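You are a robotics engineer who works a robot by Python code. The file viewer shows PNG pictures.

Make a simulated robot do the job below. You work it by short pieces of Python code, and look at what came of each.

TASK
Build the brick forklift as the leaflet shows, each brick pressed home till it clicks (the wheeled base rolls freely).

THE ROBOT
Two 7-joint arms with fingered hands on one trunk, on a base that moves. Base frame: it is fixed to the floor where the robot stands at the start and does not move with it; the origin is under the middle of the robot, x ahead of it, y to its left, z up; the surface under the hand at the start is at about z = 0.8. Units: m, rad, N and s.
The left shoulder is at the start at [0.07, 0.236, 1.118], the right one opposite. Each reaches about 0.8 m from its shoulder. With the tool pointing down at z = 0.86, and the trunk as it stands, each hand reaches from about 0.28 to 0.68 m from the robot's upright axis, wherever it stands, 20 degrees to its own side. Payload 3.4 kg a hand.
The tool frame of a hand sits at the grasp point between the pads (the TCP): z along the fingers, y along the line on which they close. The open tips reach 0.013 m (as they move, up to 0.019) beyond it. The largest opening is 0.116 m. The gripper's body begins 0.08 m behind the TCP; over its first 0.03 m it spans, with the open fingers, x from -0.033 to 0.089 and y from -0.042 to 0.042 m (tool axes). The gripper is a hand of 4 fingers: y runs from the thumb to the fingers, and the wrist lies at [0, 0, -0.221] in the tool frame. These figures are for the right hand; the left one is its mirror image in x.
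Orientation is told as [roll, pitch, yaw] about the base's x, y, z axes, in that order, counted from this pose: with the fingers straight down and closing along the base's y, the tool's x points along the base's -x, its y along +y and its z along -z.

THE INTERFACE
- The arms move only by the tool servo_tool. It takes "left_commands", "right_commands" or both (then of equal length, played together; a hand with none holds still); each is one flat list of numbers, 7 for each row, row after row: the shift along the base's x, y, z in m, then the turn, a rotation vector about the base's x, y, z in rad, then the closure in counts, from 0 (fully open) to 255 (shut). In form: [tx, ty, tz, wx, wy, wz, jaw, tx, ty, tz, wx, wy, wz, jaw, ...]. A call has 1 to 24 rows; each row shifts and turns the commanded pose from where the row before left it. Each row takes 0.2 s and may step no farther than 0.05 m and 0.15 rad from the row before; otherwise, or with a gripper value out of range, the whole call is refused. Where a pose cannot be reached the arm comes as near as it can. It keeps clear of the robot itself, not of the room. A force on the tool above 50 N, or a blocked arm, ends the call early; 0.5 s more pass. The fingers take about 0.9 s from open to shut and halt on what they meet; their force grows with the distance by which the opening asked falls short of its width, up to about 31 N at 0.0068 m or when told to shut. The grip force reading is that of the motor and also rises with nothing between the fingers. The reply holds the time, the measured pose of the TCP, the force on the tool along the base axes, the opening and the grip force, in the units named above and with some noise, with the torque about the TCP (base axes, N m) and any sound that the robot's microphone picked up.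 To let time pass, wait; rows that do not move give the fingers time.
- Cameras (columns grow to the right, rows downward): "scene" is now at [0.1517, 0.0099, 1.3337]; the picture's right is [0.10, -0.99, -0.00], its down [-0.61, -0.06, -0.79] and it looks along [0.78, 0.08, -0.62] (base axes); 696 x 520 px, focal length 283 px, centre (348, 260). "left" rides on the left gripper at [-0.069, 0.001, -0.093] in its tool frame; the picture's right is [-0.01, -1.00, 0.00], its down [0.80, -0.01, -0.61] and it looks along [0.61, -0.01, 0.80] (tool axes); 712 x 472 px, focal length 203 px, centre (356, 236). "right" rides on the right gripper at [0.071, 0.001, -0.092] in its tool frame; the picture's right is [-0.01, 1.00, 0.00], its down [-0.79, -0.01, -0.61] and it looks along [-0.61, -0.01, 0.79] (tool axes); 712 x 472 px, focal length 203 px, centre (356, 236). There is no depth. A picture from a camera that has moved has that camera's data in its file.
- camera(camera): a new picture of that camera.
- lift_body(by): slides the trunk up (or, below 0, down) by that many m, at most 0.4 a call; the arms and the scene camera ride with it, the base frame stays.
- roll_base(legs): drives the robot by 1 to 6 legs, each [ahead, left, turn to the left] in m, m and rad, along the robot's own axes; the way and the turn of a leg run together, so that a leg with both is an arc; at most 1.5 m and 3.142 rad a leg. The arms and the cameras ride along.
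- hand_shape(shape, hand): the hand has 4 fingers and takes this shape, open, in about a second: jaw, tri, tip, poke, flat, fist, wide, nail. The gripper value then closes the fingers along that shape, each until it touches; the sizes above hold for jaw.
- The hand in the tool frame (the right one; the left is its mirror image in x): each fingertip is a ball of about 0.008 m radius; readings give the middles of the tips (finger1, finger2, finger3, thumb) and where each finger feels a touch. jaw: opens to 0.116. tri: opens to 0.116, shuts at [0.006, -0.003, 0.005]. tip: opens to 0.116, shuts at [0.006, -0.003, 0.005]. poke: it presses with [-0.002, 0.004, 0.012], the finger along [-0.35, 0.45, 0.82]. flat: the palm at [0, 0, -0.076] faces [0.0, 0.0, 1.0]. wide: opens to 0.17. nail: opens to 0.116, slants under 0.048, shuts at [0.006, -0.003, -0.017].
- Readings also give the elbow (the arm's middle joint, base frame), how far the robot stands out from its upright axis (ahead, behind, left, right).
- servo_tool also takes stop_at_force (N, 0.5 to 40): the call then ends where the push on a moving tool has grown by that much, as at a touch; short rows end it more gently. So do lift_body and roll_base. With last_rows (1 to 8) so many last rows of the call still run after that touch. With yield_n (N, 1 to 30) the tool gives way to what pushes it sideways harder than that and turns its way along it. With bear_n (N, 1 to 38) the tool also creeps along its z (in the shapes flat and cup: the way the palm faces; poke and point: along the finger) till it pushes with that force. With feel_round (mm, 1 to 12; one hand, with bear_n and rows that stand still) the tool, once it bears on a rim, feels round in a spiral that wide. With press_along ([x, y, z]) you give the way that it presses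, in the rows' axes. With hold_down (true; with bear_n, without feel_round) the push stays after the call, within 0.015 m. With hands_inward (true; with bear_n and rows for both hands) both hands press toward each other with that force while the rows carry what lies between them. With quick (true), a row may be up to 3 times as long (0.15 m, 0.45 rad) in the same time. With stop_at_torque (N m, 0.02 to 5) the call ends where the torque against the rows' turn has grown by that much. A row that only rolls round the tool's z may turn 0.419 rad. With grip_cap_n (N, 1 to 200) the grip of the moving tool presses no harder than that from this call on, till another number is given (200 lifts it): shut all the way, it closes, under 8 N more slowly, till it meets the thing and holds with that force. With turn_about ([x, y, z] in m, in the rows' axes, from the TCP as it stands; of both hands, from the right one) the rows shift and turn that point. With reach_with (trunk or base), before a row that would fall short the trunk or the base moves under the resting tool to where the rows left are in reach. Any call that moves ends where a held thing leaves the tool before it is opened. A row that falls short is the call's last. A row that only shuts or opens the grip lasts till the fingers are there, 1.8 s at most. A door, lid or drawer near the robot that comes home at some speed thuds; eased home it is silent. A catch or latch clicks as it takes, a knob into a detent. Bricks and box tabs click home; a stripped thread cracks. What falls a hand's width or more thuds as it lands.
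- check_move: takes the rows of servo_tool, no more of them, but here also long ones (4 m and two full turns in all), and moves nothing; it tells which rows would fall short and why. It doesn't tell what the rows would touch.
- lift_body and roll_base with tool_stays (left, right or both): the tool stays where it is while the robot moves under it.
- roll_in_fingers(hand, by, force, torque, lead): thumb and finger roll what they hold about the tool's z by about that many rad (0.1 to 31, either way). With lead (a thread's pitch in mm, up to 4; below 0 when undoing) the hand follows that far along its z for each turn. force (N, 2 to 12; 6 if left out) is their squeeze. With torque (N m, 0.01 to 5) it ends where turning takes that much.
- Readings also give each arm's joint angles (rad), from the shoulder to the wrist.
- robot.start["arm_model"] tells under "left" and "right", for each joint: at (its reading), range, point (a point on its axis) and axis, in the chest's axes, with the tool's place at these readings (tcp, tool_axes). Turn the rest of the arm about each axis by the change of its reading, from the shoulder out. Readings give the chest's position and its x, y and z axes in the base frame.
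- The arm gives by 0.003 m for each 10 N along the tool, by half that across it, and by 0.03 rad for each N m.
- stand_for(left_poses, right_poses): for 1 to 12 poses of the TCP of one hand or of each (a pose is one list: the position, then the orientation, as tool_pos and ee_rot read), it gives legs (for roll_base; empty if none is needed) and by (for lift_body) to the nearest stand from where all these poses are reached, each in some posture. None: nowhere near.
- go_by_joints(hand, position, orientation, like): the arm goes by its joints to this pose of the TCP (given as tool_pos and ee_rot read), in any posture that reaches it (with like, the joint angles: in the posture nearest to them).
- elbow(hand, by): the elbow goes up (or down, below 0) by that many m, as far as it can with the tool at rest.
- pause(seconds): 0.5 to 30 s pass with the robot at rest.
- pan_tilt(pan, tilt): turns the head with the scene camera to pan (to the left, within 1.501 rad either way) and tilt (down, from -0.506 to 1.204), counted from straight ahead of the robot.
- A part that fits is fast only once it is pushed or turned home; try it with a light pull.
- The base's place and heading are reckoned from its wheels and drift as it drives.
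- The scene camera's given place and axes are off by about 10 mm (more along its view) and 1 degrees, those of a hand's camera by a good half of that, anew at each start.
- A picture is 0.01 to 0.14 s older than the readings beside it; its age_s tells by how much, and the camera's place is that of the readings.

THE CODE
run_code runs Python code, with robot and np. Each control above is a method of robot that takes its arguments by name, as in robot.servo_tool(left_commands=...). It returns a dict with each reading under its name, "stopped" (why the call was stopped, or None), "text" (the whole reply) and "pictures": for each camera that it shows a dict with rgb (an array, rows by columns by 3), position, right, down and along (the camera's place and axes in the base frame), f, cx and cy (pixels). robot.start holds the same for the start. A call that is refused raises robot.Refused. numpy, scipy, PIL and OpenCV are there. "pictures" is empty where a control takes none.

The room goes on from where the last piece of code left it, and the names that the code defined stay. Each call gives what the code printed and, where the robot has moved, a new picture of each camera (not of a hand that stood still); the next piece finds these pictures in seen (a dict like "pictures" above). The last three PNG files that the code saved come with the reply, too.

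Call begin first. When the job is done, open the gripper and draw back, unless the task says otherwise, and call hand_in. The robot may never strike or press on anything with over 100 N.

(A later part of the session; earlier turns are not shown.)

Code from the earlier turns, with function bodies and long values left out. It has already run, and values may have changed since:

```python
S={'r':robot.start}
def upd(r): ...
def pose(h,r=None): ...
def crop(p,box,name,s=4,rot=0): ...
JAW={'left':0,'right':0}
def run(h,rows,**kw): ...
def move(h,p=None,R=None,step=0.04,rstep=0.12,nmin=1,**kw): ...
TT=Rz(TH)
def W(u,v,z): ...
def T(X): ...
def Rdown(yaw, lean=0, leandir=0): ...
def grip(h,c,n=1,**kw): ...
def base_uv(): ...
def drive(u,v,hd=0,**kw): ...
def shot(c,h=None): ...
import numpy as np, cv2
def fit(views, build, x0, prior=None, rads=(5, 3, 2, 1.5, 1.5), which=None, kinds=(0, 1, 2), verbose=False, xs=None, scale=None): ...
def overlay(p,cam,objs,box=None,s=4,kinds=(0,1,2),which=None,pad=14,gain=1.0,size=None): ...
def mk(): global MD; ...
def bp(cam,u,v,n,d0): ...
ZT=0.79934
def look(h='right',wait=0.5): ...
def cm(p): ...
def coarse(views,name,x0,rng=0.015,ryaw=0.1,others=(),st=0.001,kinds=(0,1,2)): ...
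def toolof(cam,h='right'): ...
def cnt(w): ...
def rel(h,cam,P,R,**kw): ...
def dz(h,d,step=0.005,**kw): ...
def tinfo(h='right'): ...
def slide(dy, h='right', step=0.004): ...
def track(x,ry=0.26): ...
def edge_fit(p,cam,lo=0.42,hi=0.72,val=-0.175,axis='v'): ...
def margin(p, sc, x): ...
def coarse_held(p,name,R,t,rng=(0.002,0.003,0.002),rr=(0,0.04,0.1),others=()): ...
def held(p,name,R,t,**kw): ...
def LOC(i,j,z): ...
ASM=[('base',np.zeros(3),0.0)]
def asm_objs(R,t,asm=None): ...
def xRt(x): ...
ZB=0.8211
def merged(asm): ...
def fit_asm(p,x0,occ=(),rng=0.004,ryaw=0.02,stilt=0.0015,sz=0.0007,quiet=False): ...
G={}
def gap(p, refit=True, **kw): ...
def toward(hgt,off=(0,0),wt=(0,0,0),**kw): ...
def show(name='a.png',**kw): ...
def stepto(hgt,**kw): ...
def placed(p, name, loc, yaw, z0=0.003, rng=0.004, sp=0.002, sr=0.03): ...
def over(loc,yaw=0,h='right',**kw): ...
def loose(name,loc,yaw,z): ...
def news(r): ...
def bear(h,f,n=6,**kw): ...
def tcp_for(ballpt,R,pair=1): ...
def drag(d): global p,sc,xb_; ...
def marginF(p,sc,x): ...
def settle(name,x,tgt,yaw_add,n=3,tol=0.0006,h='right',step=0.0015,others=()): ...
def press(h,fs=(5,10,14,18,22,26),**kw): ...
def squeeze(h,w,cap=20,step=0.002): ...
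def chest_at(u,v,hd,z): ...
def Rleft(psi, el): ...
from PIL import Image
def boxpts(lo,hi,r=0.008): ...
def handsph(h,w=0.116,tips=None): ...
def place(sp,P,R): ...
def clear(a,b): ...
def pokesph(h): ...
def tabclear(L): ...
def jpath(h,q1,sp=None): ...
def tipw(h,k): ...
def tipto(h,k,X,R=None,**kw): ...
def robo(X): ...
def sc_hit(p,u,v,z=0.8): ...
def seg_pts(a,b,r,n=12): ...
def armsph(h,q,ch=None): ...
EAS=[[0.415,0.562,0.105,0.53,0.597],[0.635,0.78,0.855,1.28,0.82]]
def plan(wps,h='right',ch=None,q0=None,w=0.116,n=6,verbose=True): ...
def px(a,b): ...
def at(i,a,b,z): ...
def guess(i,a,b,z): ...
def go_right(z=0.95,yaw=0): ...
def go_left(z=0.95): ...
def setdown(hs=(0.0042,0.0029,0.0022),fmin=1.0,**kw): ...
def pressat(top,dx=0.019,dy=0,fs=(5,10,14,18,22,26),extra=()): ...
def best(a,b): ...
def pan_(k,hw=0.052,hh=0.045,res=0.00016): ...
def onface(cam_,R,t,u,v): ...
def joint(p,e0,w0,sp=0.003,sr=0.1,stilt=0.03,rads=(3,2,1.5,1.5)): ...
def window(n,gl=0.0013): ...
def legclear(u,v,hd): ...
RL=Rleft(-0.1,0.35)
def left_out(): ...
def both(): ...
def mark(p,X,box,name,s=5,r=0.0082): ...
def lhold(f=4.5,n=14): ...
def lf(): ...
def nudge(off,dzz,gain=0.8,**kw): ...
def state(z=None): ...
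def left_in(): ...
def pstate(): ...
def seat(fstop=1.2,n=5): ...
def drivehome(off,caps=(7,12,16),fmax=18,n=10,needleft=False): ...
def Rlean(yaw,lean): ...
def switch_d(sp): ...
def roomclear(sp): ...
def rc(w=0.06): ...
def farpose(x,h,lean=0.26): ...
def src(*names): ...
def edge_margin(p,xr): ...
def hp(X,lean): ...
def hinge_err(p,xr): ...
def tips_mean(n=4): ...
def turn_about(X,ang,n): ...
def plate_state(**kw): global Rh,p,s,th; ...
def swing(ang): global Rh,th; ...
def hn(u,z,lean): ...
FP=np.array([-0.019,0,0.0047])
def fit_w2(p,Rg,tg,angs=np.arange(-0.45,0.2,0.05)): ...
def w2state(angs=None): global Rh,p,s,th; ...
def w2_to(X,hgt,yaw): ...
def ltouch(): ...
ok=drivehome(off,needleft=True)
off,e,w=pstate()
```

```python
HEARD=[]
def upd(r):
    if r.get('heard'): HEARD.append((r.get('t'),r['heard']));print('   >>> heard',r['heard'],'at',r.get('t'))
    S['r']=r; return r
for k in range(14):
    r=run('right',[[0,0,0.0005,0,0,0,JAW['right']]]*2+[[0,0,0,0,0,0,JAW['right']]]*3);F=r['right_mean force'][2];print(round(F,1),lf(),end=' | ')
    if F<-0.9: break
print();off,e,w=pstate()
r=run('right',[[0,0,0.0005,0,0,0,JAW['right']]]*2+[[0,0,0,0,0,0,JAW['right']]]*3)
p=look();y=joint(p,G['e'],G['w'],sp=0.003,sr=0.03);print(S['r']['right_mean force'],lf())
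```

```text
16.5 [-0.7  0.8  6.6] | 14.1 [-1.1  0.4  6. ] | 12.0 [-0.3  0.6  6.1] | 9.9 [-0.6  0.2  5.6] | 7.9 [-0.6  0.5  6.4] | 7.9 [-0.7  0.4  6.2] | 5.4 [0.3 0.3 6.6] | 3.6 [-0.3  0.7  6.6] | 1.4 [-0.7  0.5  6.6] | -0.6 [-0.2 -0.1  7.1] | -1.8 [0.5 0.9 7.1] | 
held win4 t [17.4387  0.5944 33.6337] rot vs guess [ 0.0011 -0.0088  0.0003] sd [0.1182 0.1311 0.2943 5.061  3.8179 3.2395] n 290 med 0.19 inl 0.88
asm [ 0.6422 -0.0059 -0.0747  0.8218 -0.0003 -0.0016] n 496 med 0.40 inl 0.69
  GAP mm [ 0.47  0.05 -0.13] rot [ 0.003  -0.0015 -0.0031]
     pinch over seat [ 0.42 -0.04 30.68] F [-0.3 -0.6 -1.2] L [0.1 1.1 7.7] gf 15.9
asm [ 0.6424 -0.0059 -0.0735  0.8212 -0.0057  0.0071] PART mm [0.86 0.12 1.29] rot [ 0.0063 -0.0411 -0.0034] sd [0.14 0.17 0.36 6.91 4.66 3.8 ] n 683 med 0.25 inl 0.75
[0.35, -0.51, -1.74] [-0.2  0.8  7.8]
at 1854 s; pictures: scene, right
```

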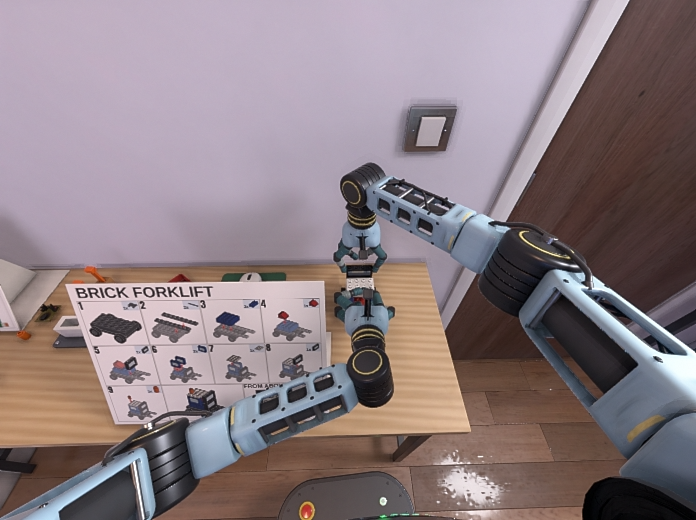

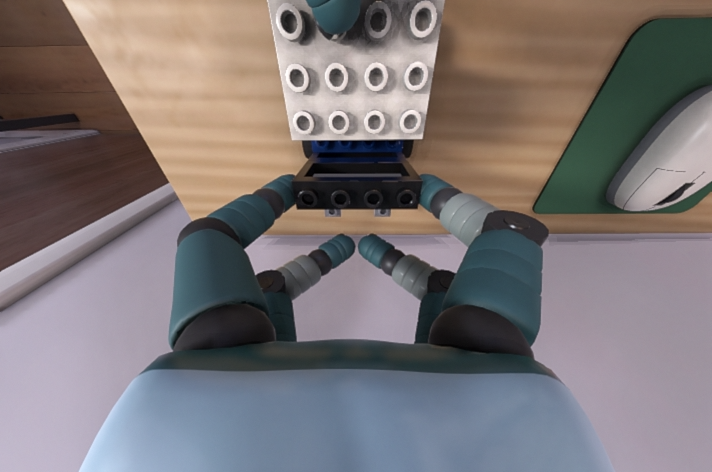

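```python
x0=G['x'].copy()
for tl in (-0.015,-0.03,-0.045):
    G['x']=x0.copy();G['x'][5]=tl;G['x'][3]=ZB-tl*0.033;G['x'][0]=x0[0]-tl*0.06
    y=joint(p,np.array([0.0003,0,-0.0005]),np.zeros(3),sp=0.003,sr=0.03)
G['x']=x0
pl=shot('left');crop(pl,(260,90,430,230),'b.png',s=7)
for k in range(6):
    r=run('right',[[0,0,-0.0005,0,0,0,JAW['right']]]*2+[[0,0,0,0,0,0,JAW['right']]]*3);F=r['right_mean force'][2];print(round(F,1),lf(),end=' | ')
    if F>0.3: break
print();off,e,w=pstate()
```

```text
asm [ 0.6451 -0.0059 -0.0719  0.8216 -0.0063 -0.027 ] PART mm [ 0.04  0.02 -0.32] rot [ 0.0056 -0.0089 -0.0036] sd [0.12 0.16 0.35 6.51 4.13 3.62] n 792 med 0.22 inl 0.87
asm [ 0.6451 -0.0059 -0.0719  0.8216 -0.0063 -0.027 ] PART mm [ 0.04  0.02 -0.32] rot [ 0.0056 -0.0088 -0.0036] sd [0.12 0.16 0.35 6.5  4.13 3.62] n 792 med 0.22 inl 0.87
asm [ 0.6451 -0.0059 -0.0719  0.8216 -0.0063 -0.027 ] PART mm [ 0.04  0.02 -0.33] rot [ 0.0057 -0.0088 -0.0036] sd [0.12 0.16 0.35 6.48 4.13 3.61] n 792 med 0.22 inl 0.87
-1.6 [0.1 0.3 6.7] | -1.4 [-0.2 -0.1  7.3] | 0.6 [-0.2 -0.9  7.4] | 
held win4 t [17.4657  0.8022 33.6704] rot vs guess [ 0.0018 -0.0073  0.0018] sd [0.1192 0.131  0.2878 4.917  3.8481 3.2136] n 290 med 0.18 inl 0.92
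asm [ 0.6423 -0.0063 -0.0785  0.8215 -0.0001  0.0001] n 478 med 0.24 inl 0.87
  GAP mm [ 0.06 -0.05 -0.64] rot [ 0.0027 -0.0031 -0.0005]
     pinch over seat [-0.04 -0.13 30.17] F [-0.   0.1  1.2] L [-0.3 -0.3  7.4] gf 16.0
at 1859 s; pictures: scene, b.png
```

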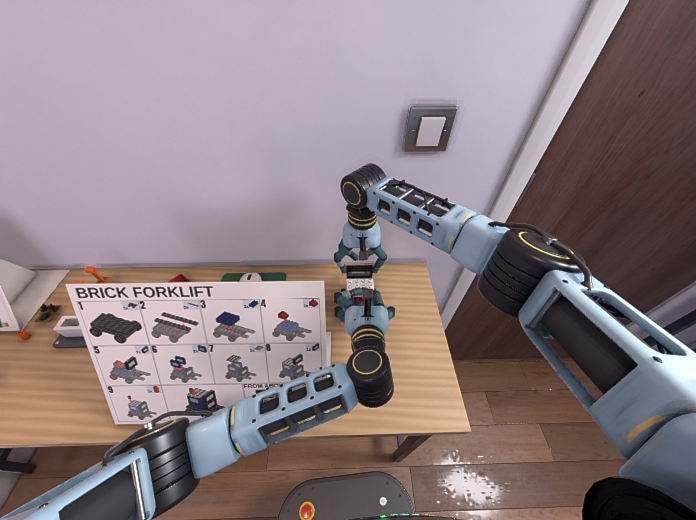

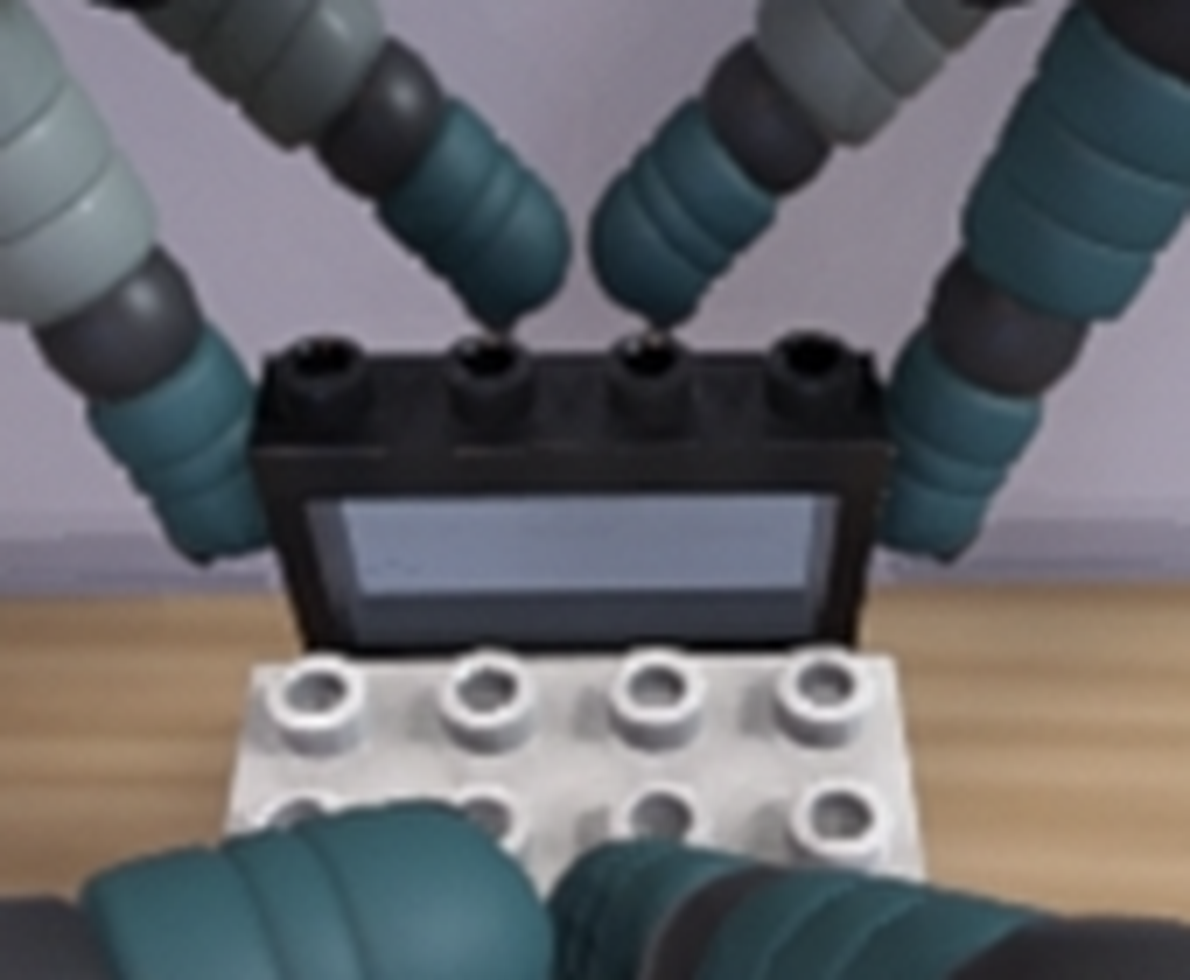

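```python
grip('right',cnt(0.074),n=4,grip_cap_n=3);dz('right',0.03,step=0.005)
run('left',[[0,0,0.001,0,0,0,0]]*4+[[0,0,0.005,0,0,0,0]]*4)
bu,bv,_=base_uv();move('left',W(bu+0.43,bv-0.08,0.94),RL,step=0.015)
y=placed(look(),'win4',G['loc'],G['yaw'],z0=0.0005,rng=0.004,sp=0.001,sr=0.015);show(pad=40)
ASM.append(('win4',G['loc'].copy(),G['yaw'])); MD['asm']=merged(ASM);print(both())
```

```text
asm [ 0.6415 -0.0049 -0.0791  0.8211] PART mm [ 0.09  0.11 -0.55] rot [ 0.0043 -0.0109  0.0012] sd [0.13 0.2  0.38 6.42 4.24 3.58] n 1010 med 0.25 inl 0.84
('hands 0.089', {'e1': np.float64(0.023), 'e2': np.float64(0.819), 'wall': np.float64(0.242)}, 'arm e1 0.117')
at 1866 s; pictures: scene, right, left, a.png
```

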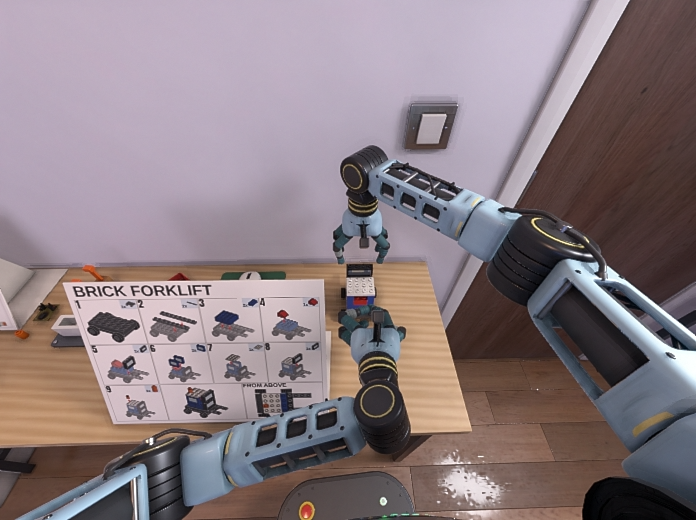

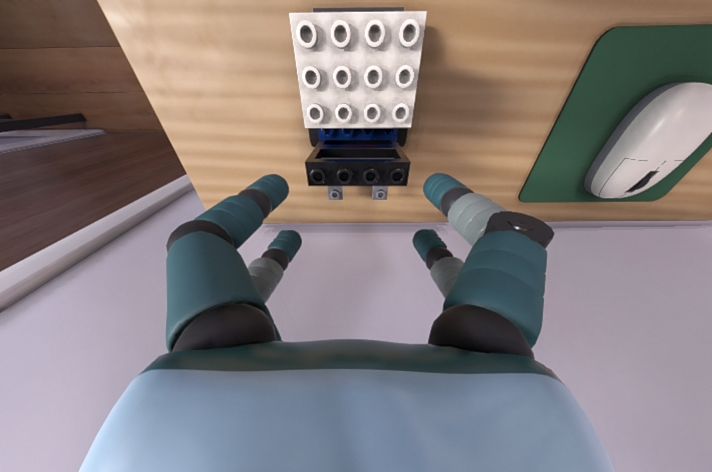

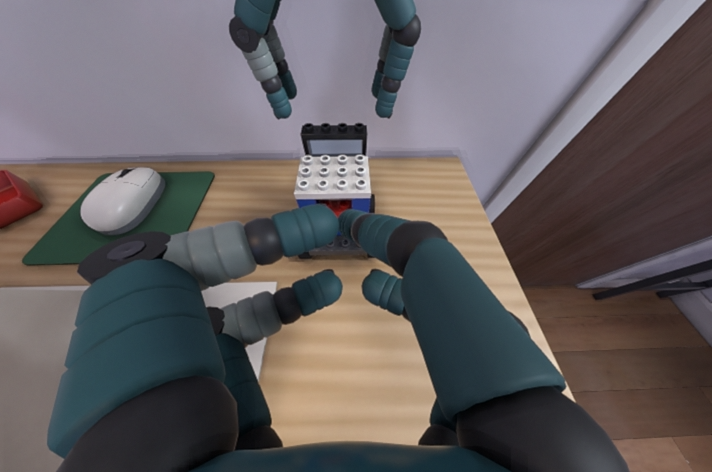

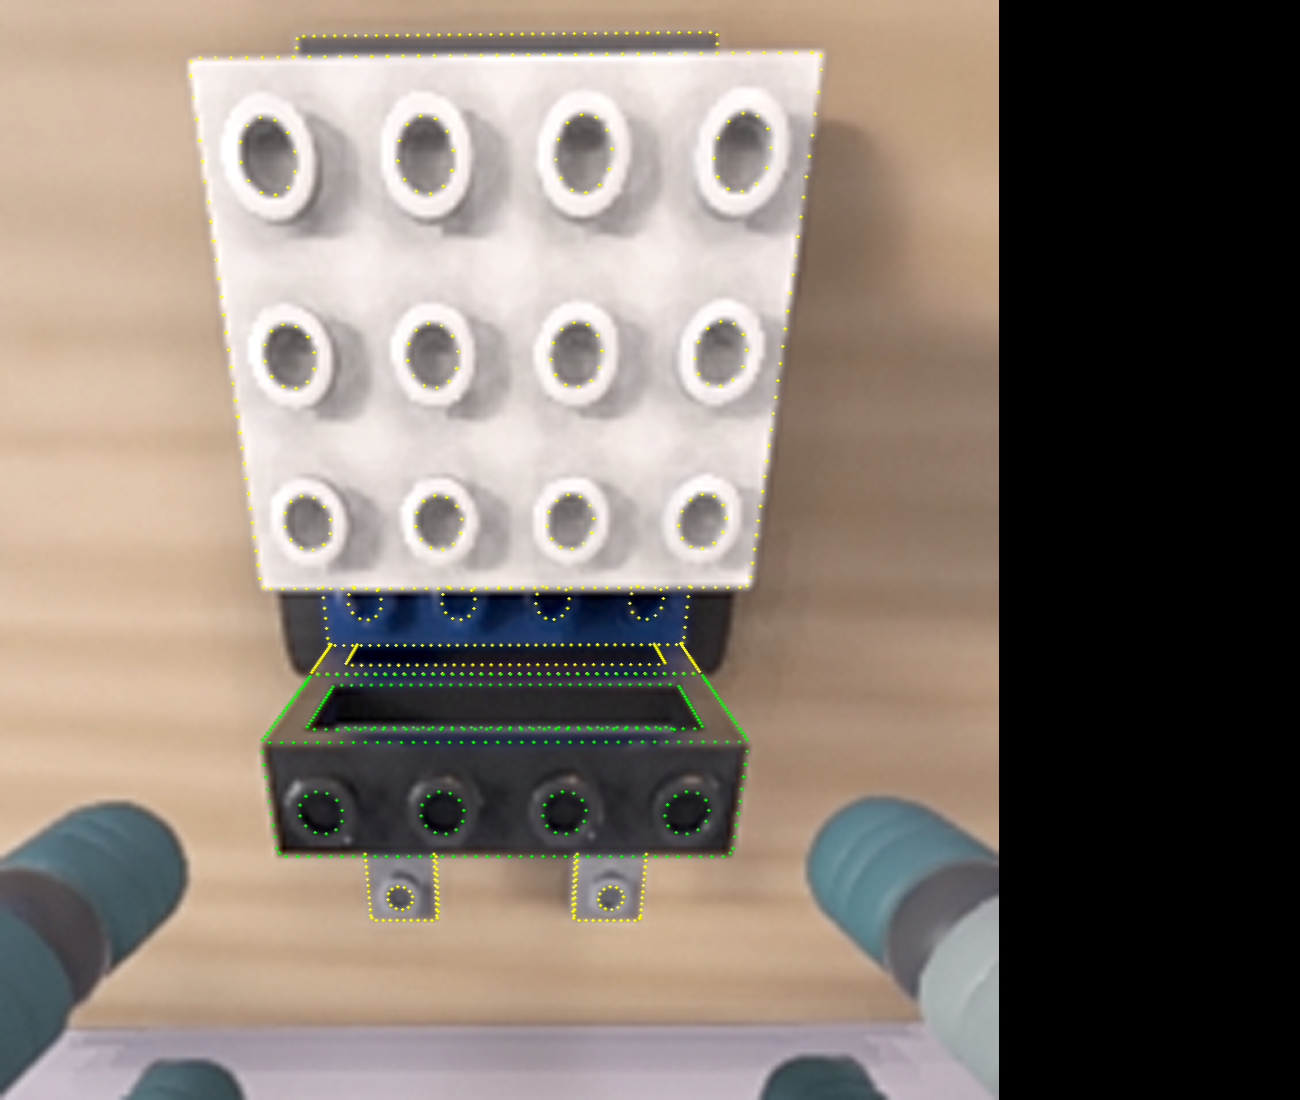

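```python
P=T(pose('right')[0])
for P_w in (W(P[0]-0.005,P[1],0.985),W(0.69,-0.12,0.985),W(0.60,-0.17,0.985),W(0.50,-0.195,0.985)): move('right',P_w,Rdown(-0.07),step=0.02)
print(both())
drive(-0.075,0.065,0)
left_in()
r=upd(robot.lift_body(by=0.06,tool_stays='right'));print(r['stopped'],r['chest position'],T(pose('right')[0]),r['right_joint angles'])
```

```text
('hands 0.083', {'e1': np.float64(0.023), 'e2': np.float64(0.819), 'wall': np.float64(0.241)}, 'arm e1 0.118')
drive [-0.0745  0.0688  0.007 ] None []
{'e1': np.float64(0.09), 'e2': np.float64(0.777), 'wall': np.float64(0.443)} [0.345 0.089 0.9  ]
{'e1': np.float64(0.094), 'e2': np.float64(0.594), 'wall': np.float64(0.464)} [0.325 0.319 0.87 ]
{'e1': np.float64(0.263), 'e2': np.float64(0.546), 'wall': np.float64(0.646)} [0.145 0.589 0.86 ]
every row is in reach
left fingertips at the last pose, as now bent (base frame): [[0.248, 0.556, 0.888], [0.232, 0.55, 0.854], [0.241, 0.527, 0.854], [0.268, 0.549, 0.861]]
joint path: max u 0.255, lowest z 0.528
goj None [] [-0.75, 0.403, -0.003, 1.152, 0.003, -0.302, 0.007]
None [-0.0616, 0.0786, 1.2914] [ 0.3052 -0.1926  0.985 ] [1.035, 1.223, -1.274, 2.162, 1.309, -1.501, -0.576]
at 1887 s; pictures: scene, right, left
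```

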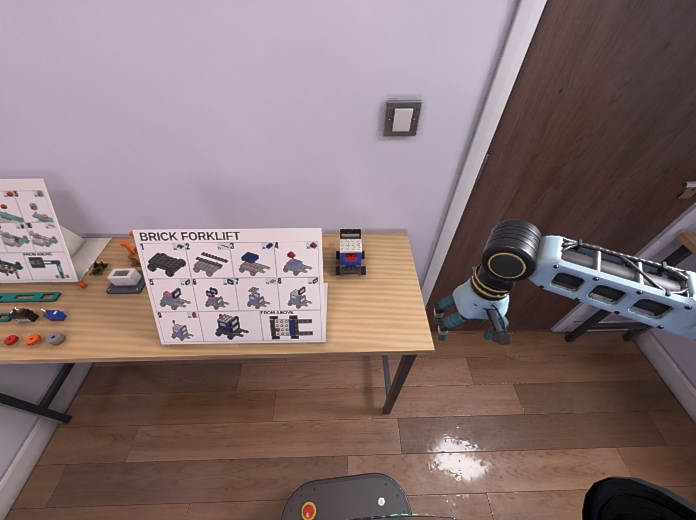

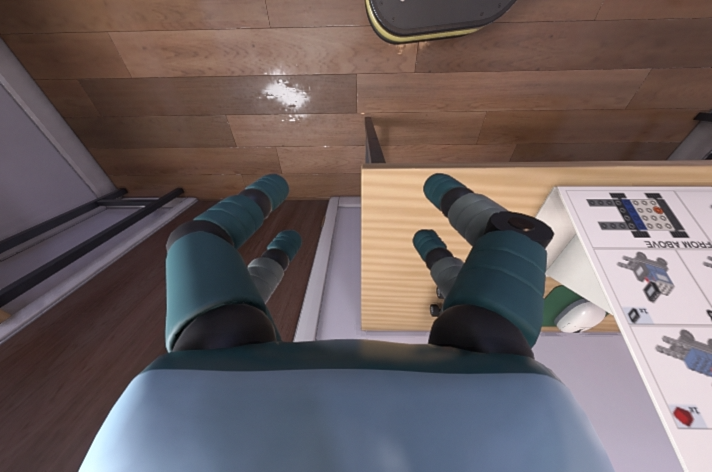

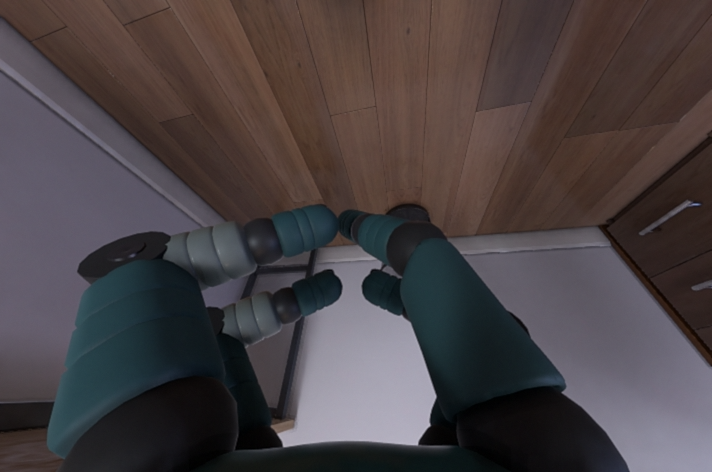

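```python
drive(-0.035,0.18,0);move('right',W(0.345,-0.08,0.95),Rdown(0),step=0.02);drive(-0.035,0.42,0)
move('right',W(0.375,0.16,0.89),Rdown(0),step=0.02);rc(0.074)
p=look();crop(p,(180,60,530,330),'a.png',s=4,rot=180)
move('right',W(0.345,0.16,0.95),Rdown(0),step=0.02)
```

```text
drive [-0.0363  0.1787  0.003 ] None []
drive [-0.0318  0.421   0.003 ] None []
hand e1 0.043 e2 0.683 wall 0.364 | arm e1 0.130 e2 0.741 wall 0.378 switch 0.422 [0.902, 1.073, -1.361, 1.895, 1.148, -1.312, -0.724] elbow [ 0.163 -0.041  1.201]
at 1895 s; pictures: scene, right, left, a.png
```

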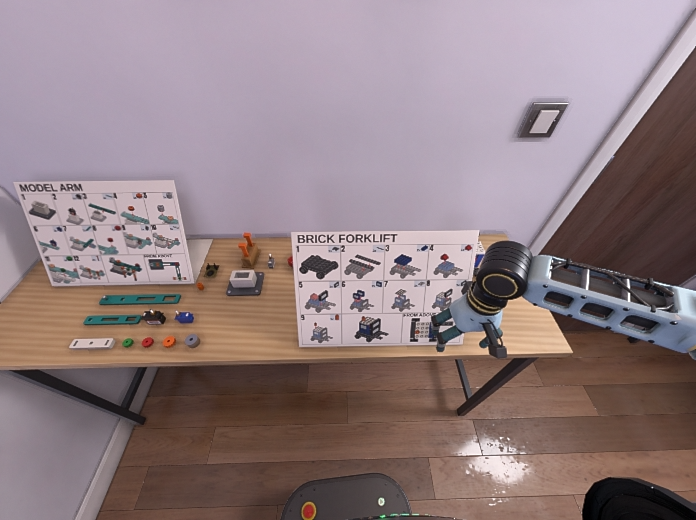

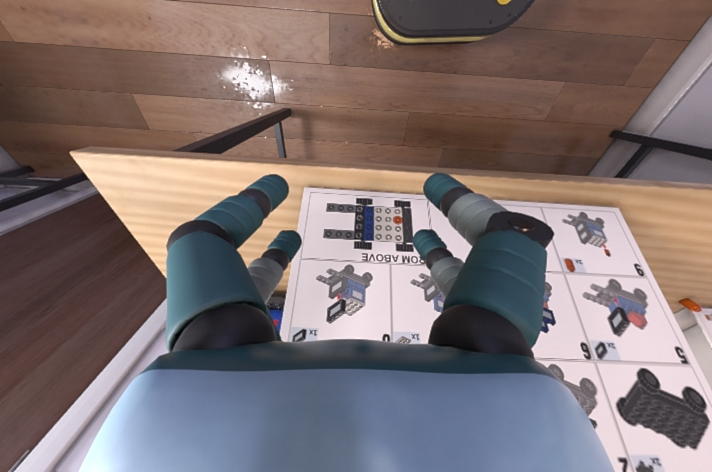

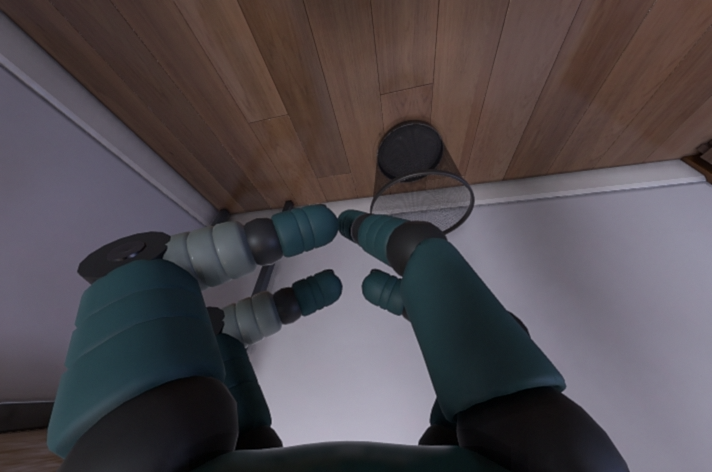

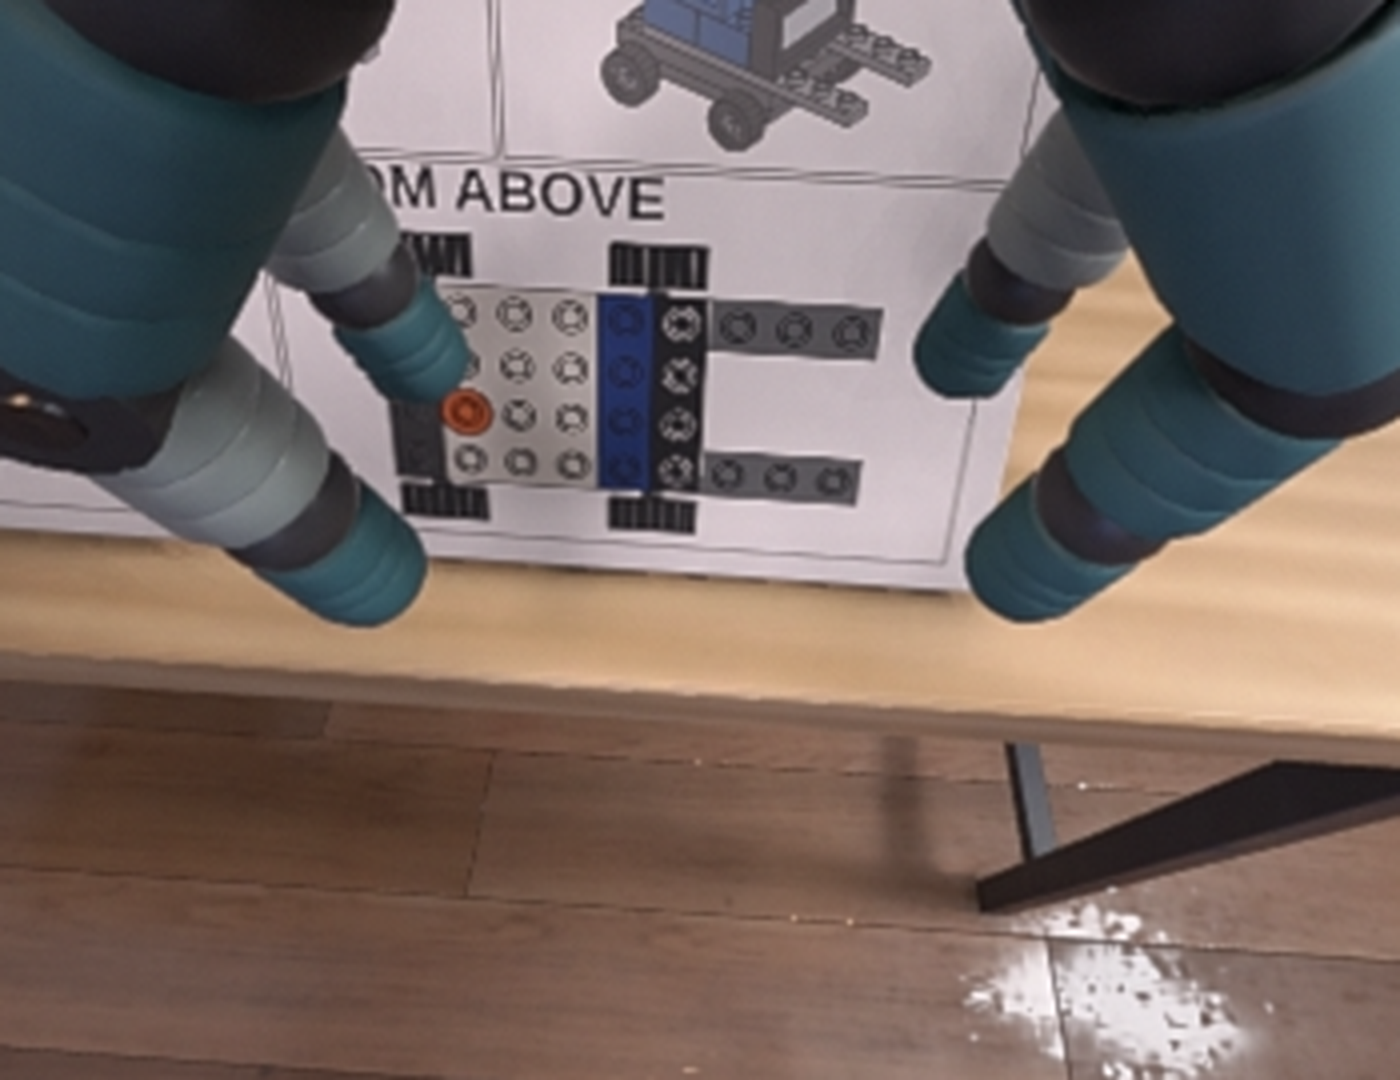

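```python
EAS[0][3]=0.515
drive(-0.035,0.69,0)
move('right',W(0.36,0.61,0.95),Rdown(0),step=0.03);move('right',W(0.45,0.68,0.95),Rdown(0),step=0.03)
drive(0.10,0.72,0.3,tool_stays='right');rc(0.074)
grip('right',cnt(0.10),n=2)
move('right',W(0.55,0.77,0.94),Rdown(0),step=0.02);rc(0.10)
p=look();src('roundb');print(MD['rnd'].__dict__.keys())
```

```text
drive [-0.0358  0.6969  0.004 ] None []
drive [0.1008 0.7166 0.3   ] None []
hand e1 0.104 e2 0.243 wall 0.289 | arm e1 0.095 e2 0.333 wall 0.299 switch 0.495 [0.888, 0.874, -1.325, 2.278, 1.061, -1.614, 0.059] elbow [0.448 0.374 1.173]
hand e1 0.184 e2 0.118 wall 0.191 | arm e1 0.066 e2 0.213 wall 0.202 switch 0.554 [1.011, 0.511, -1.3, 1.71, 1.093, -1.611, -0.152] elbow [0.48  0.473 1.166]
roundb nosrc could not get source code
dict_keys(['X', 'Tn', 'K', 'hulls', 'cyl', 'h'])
at 1910 s; pictures: scene, right, left
```

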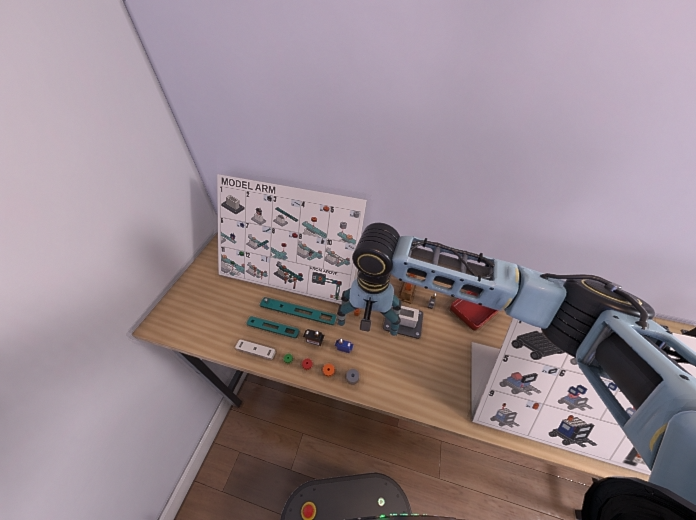

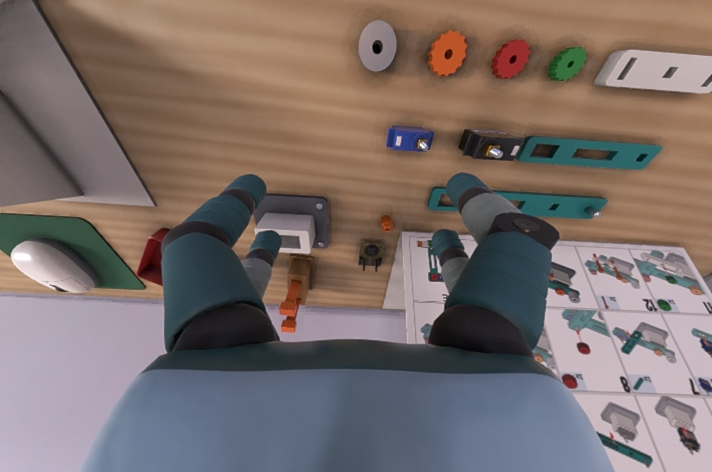

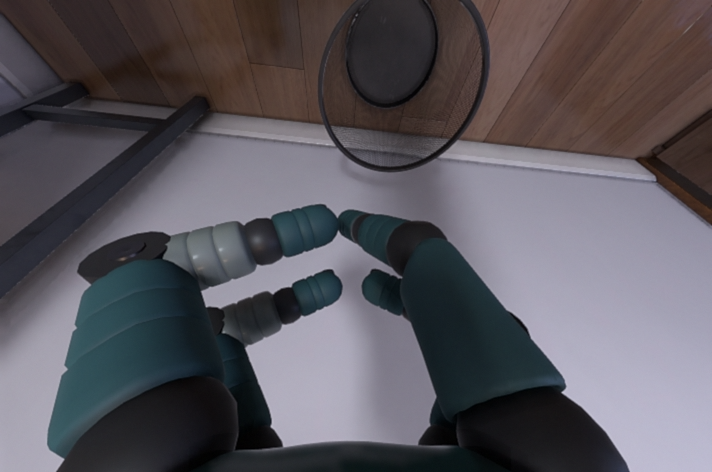

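```python
c=cm(p);crop(p,(300,170,480,320),'a.png',s=7)
for n_,(u_,v_,z_) in dict(rnd=(387,223,0.81),pcb1=(360,240,0.803),pcb2=(385,241,0.803),pcb3=(359,264,0.803),e2=(401,231.5,0.8),e2b=(680,246,0.8),e2back=(383,309,0.8),teal1=(433,187,0.805),teal2=(428,208,0.805),servo1=(390,149,0.8),servo2=(432,152,0.8),base1=(329,197,0.806),base2=(329,248,0.806),e1=(155,206,0.8)).items(): print(n_,np.round(T(bp(c,u_,v_,(0,0,1),z_)),3))
m=MD['rnd'];print(m.cyl,m.h,m.X.shape,np.unique(m.K,return_counts=True),m.X.min(0),m.X.max(0))
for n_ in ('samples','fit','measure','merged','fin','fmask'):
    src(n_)
```

```text
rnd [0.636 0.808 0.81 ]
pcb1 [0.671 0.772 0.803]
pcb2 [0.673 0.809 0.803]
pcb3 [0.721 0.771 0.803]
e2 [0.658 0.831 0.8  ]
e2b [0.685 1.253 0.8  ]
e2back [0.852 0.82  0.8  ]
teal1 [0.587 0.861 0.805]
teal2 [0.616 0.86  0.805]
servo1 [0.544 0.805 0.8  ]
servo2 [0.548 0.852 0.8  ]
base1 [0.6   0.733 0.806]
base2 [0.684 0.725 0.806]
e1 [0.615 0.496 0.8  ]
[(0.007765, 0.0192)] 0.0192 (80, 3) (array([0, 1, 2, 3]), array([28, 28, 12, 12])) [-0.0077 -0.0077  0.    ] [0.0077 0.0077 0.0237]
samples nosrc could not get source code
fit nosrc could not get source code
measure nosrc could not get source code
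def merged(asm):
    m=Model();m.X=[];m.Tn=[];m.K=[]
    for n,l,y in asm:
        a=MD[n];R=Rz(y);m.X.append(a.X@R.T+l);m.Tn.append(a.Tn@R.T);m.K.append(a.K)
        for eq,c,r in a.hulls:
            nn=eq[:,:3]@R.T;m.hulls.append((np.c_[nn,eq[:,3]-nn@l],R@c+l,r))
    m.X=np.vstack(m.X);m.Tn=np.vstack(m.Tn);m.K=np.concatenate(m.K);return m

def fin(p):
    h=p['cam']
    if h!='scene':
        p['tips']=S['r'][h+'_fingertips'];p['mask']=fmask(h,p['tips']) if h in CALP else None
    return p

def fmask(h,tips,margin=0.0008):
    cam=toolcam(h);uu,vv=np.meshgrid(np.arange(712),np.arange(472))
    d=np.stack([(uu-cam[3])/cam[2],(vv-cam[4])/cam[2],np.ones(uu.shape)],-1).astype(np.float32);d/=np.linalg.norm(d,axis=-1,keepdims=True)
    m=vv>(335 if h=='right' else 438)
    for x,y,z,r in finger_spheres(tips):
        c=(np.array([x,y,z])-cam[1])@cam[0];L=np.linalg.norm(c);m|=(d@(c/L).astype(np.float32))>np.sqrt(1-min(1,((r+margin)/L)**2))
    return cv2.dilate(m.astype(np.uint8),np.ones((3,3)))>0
at 1910 s; pictures: a.png
```

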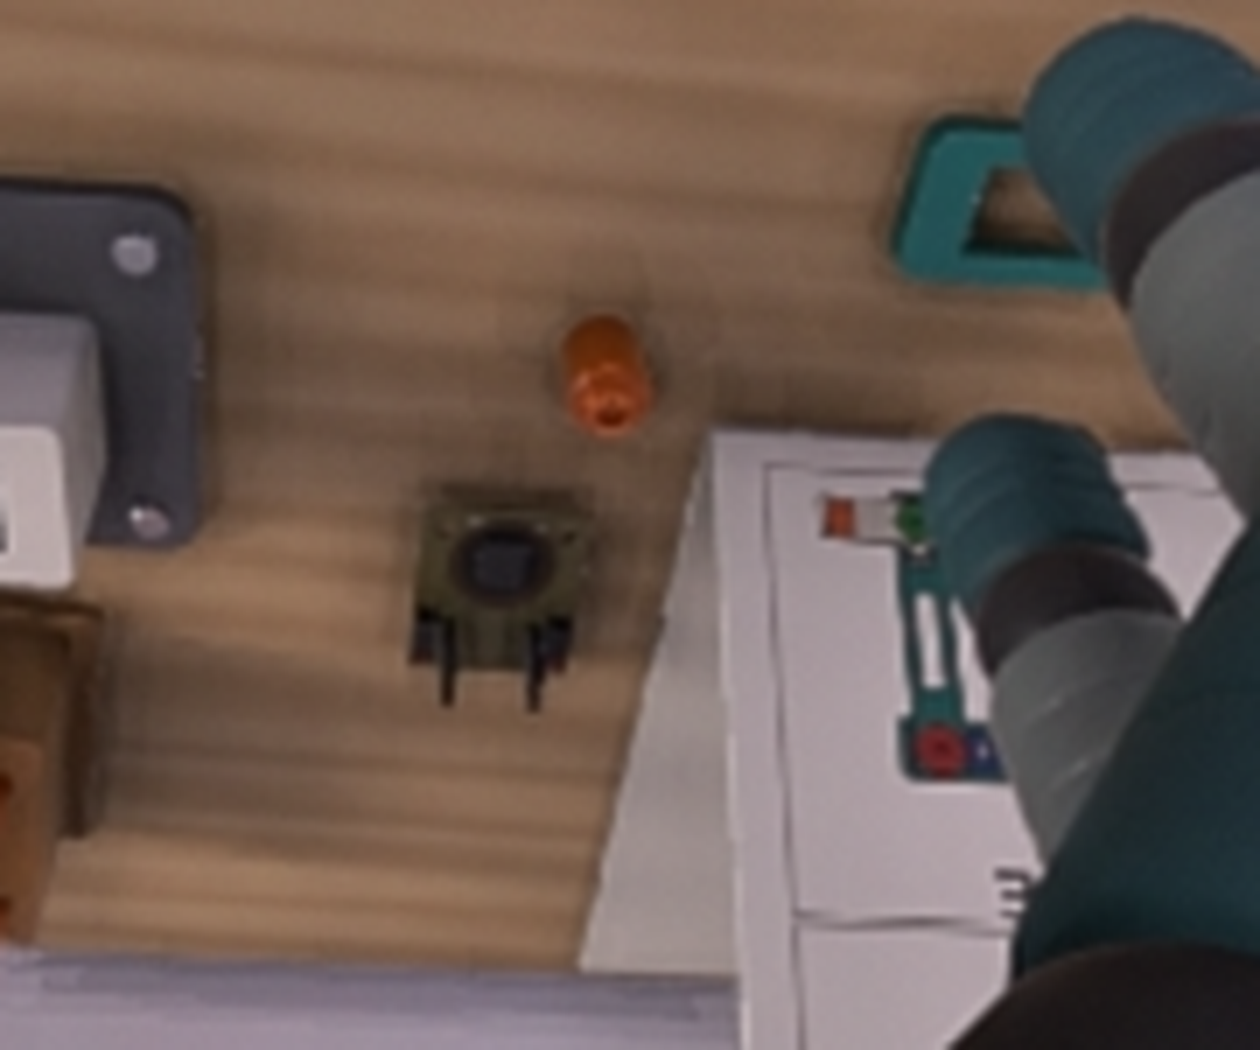

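```python
EAS[1]=[0.658,0.805,0.829,1.26,0.852];EAS[0]=[0.43,0.577,0.07,0.506,0.615];WALL=0.84
def fitr(p,X0,rng=0.004):
    x=coarse([p],'rnd',np.r_[X0[:2],0,ZT],rng=rng,ryaw=0,st=0.0005,kinds=(0,1,2,3));cam=cm(p)
    def build(y): return [(cam,[(MD['rnd'],TT,W(y[0],y[1],y[2]))])]
    y,info=fit([p],build,np.r_[x[:2],ZT],lambda y:np.r_[(y[2]-ZT)/0.0005],rads=(3,2,1.5,1.5),which=[0])
    print('rnd',y,'sd',info['sd']*1000,'n %d med %.2f inl %.2f'%(info['n'],info['med'],info['inl']));return y,build(y)[0]
xo,so=fitr(p,np.array([0.636,0.808]))
Image.fromarray(overlay(p,*so,size=(700,700),gain=1.3,pad=15)).save('a.png')
HR_=0.0155
def rp(xo,hh,yaw=-0.06,lean=0): R=Rdown(yaw,lean,yaw);return W(xo[0],xo[1],ZT+HR_+hh)-R@FP,R
for lean in (0,0.12): plan([rp(xo,0.07,lean=lean),rp(xo,0.03,lean=lean),rp(xo,0,lean=lean)],w=0.028)
```

```text
rnd [0.6369 0.8069 0.7993] sd [0.5379 0.2935 0.4984] n 78 med 0.27 inl 0.81
[0.618 0.808 0.89 ] q [ 1.17  0.27 -1.54  1.16  1.24 -1.35 -0.3 ] err 0.0000 margin 0.63 hand e1,e2,wall [211.  50. 159.] arm [ 94. 135. 170.]
[0.618 0.808 0.85 ] q [ 1.06  0.21 -1.48  1.03  1.15 -1.31 -0.36] err 0.0000 margin 0.62 hand e1,e2,wall [245.  31. 159.] arm [ 88. 116. 170.]
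[0.618 0.808 0.82 ] q [ 0.99  0.16 -1.43  0.91  1.08 -1.26 -0.42] err 0.0000 margin 0.56 hand e1,e2,wall [245.  16. 159.] arm [ 88. 101. 170.]
[0.618 0.808 0.887] q [ 1.15  0.3  -1.55  1.28  1.09 -1.33 -0.17] err 0.0000 margin 0.63 hand e1,e2,wall [211.  50. 171.] arm [ 89. 156. 197.]
[0.618 0.808 0.847] q [ 1.03  0.25 -1.48  1.16  0.99 -1.29 -0.23] err 0.0000 margin 0.65 hand e1,e2,wall [245.  31. 171.] arm [ 81. 137. 197.]
[0.618 0.808 0.817] q [ 0.95  0.2  -1.43  1.06  0.91 -1.25 -0.29] err 0.0000 margin 0.60 hand e1,e2,wall [245.  16. 171.] arm [ 81. 123. 197.]
at 1910 s; pictures: a.png
```

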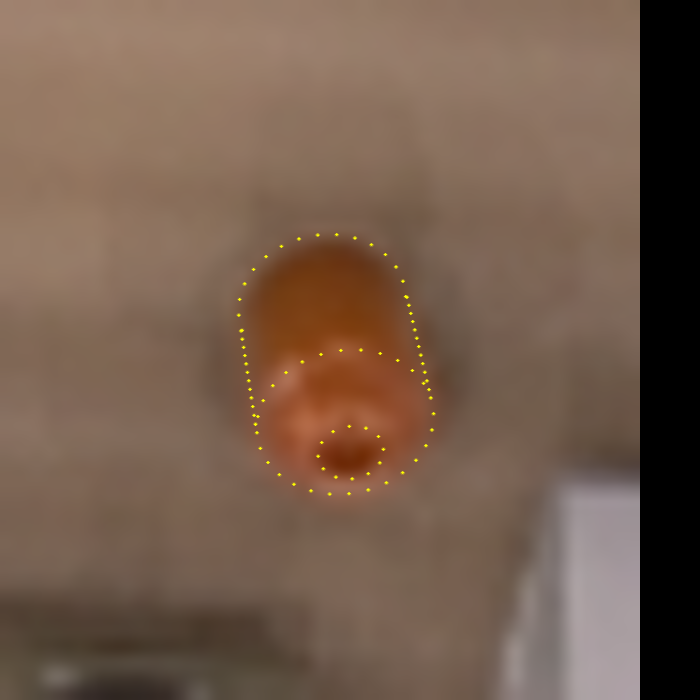

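```python
grip('right',cnt(0.030),n=4,grip_cap_n=3)
move('right',*rp(xo,0.07),step=0.012)
for hh,st in ((0.035,0.006),(0.018,0.004)):
    p=look();xo,so=fitr(p,xo);tp,tR=toolof(cm(p));print('err',np.round(1000*T(tp+tR@FP-W(xo[0],xo[1],ZT+HR_)),2))
    rel('right',cm(p),*rp(xo,hh),step=st,stop_at_force=2.5)
p=look();xo,so=fitr(p,xo);tp,tR=toolof(cm(p));print('err',np.round(1000*T(tp+tR@FP-W(xo[0],xo[1],ZT+HR_)),2));rc(0.03)
Image.fromarray(overlay(p,*so,size=(900,900),gain=1.4,pad=30)).save('a.png')
```

```text
rnd [0.6378 0.8084 0.7993] sd [0.3568 0.1617 0.4941] n 79 med 0.20 inl 0.86
err [-1.6  -0.2  69.61]
rnd [0.636  0.8066 0.7993] sd [0.3592 0.1402 0.4868] n 79 med 0.20 inl 0.86
err [ 0.29 -0.78 34.14]
rnd [0.6368 0.8071 0.7993] sd [0.3974 0.1458 0.485 ] n 76 med 0.24 inl 0.82
err [ 0.01  0.82 18.21]
hand e1 0.246 e2 0.023 wall 0.157 | arm e1 0.086 e2 0.111 wall 0.171 switch 0.636 [0.97, 0.187, -1.332, 1.002, 1.012, -1.347, -0.401] elbow [0.467 0.557 1.142]
at 1920 s; pictures: scene, right, a.png
```

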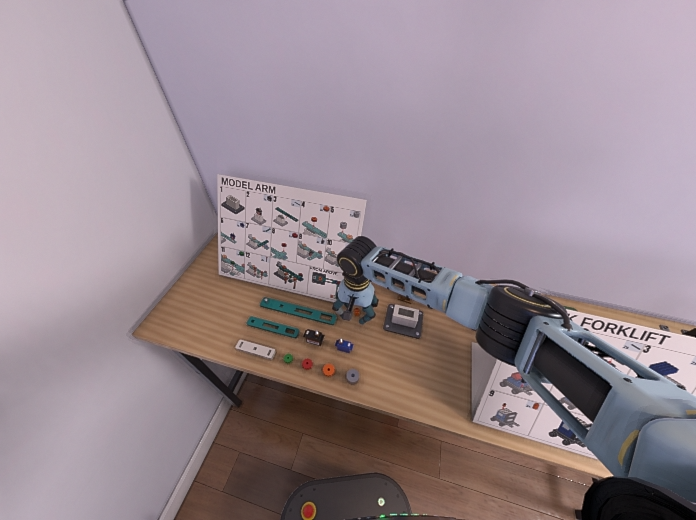

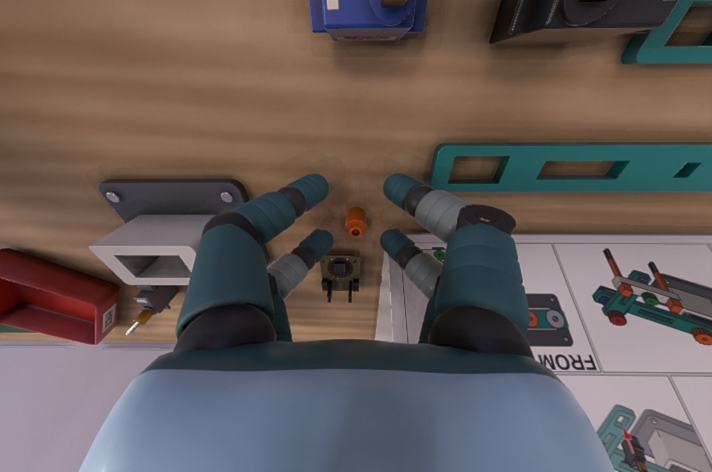

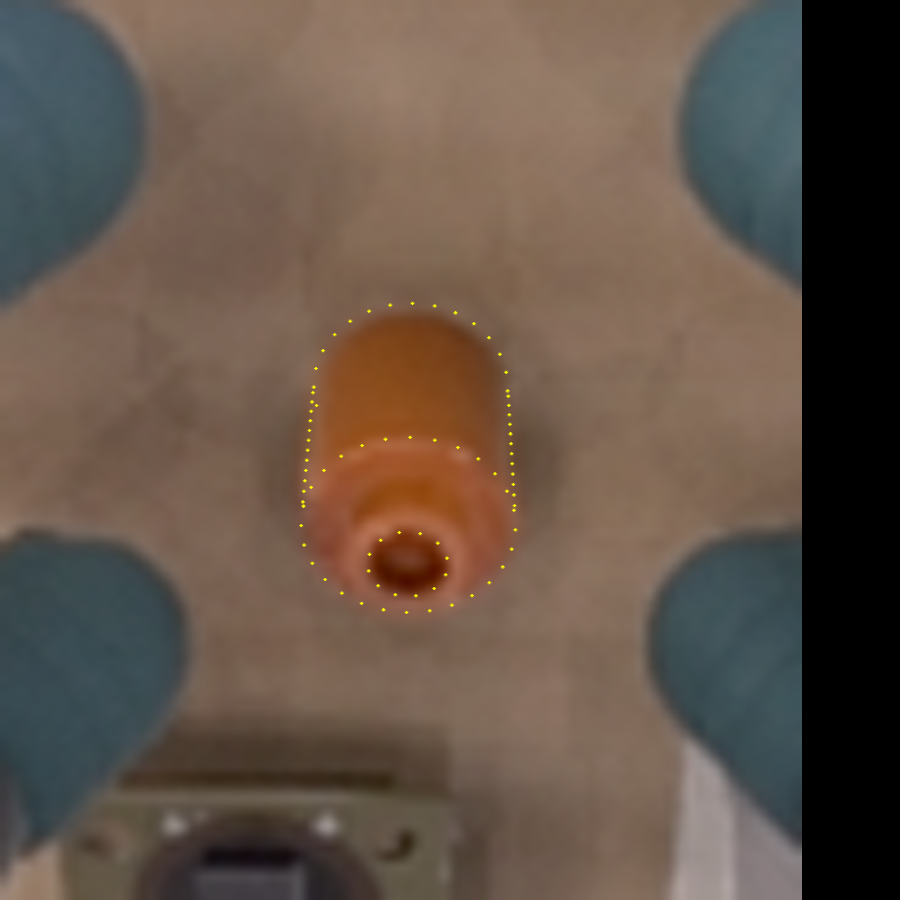

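```python
rel('right',cm(p),*rp(xo,0.005),step=0.003,stop_at_force=2.5)
for k in range(5):
    p=look();xo,so=fitr(p,xo,rng=0.003);tp,tR=toolof(cm(p));e=T(tp+tR@FP-W(xo[0],xo[1],ZT+HR_));print('err',np.round(1000*e,2),S['r']['right_mean force'],S['r'].get('right_touch'))
    if abs(e[0])<0.0004 and abs(e[1])<0.0007 and abs(e[2])<0.0007: break
    if k<4: run('right',[list(-W(*e)*(0.8 if k else 1)/3)+[0,0,0,JAW['right']]]*3+[[0,0,0,0,0,0,JAW['right']]],stop_at_force=2.5)
tinfo();Image.fromarray(overlay(p,*so,size=(900,900),gain=1.4,pad=30)).save('a.png')
```

```text
rnd [0.635  0.8085 0.7993] sd [0.4254 0.1437 0.482 ] n 77 med 0.25 inl 0.79
err [-0.54  0.58  5.98] [-0.32, -0.27, -0.01] None
rnd [0.6361 0.8083 0.7994] sd [0.4355 0.1314 0.4752] n 77 med 0.24 inl 0.87
err [ 0.03  0.45 -0.27] [0.3, 0.39, 0.1] None
w 0.0294 gf 0.0 F [0.3, 0.39, 0.1] M [0.02, 0.05, -0.02] z 0.8195
  tips [[0.0194, 0.0226, 0.0049], [-0.0191, 0.0232, 0.005], [-0.0192, -0.0226, 0.0049], [0.019, -0.0227, 0.0045]]
  touch None
at 1923 s; pictures: scene, right, a.png
```

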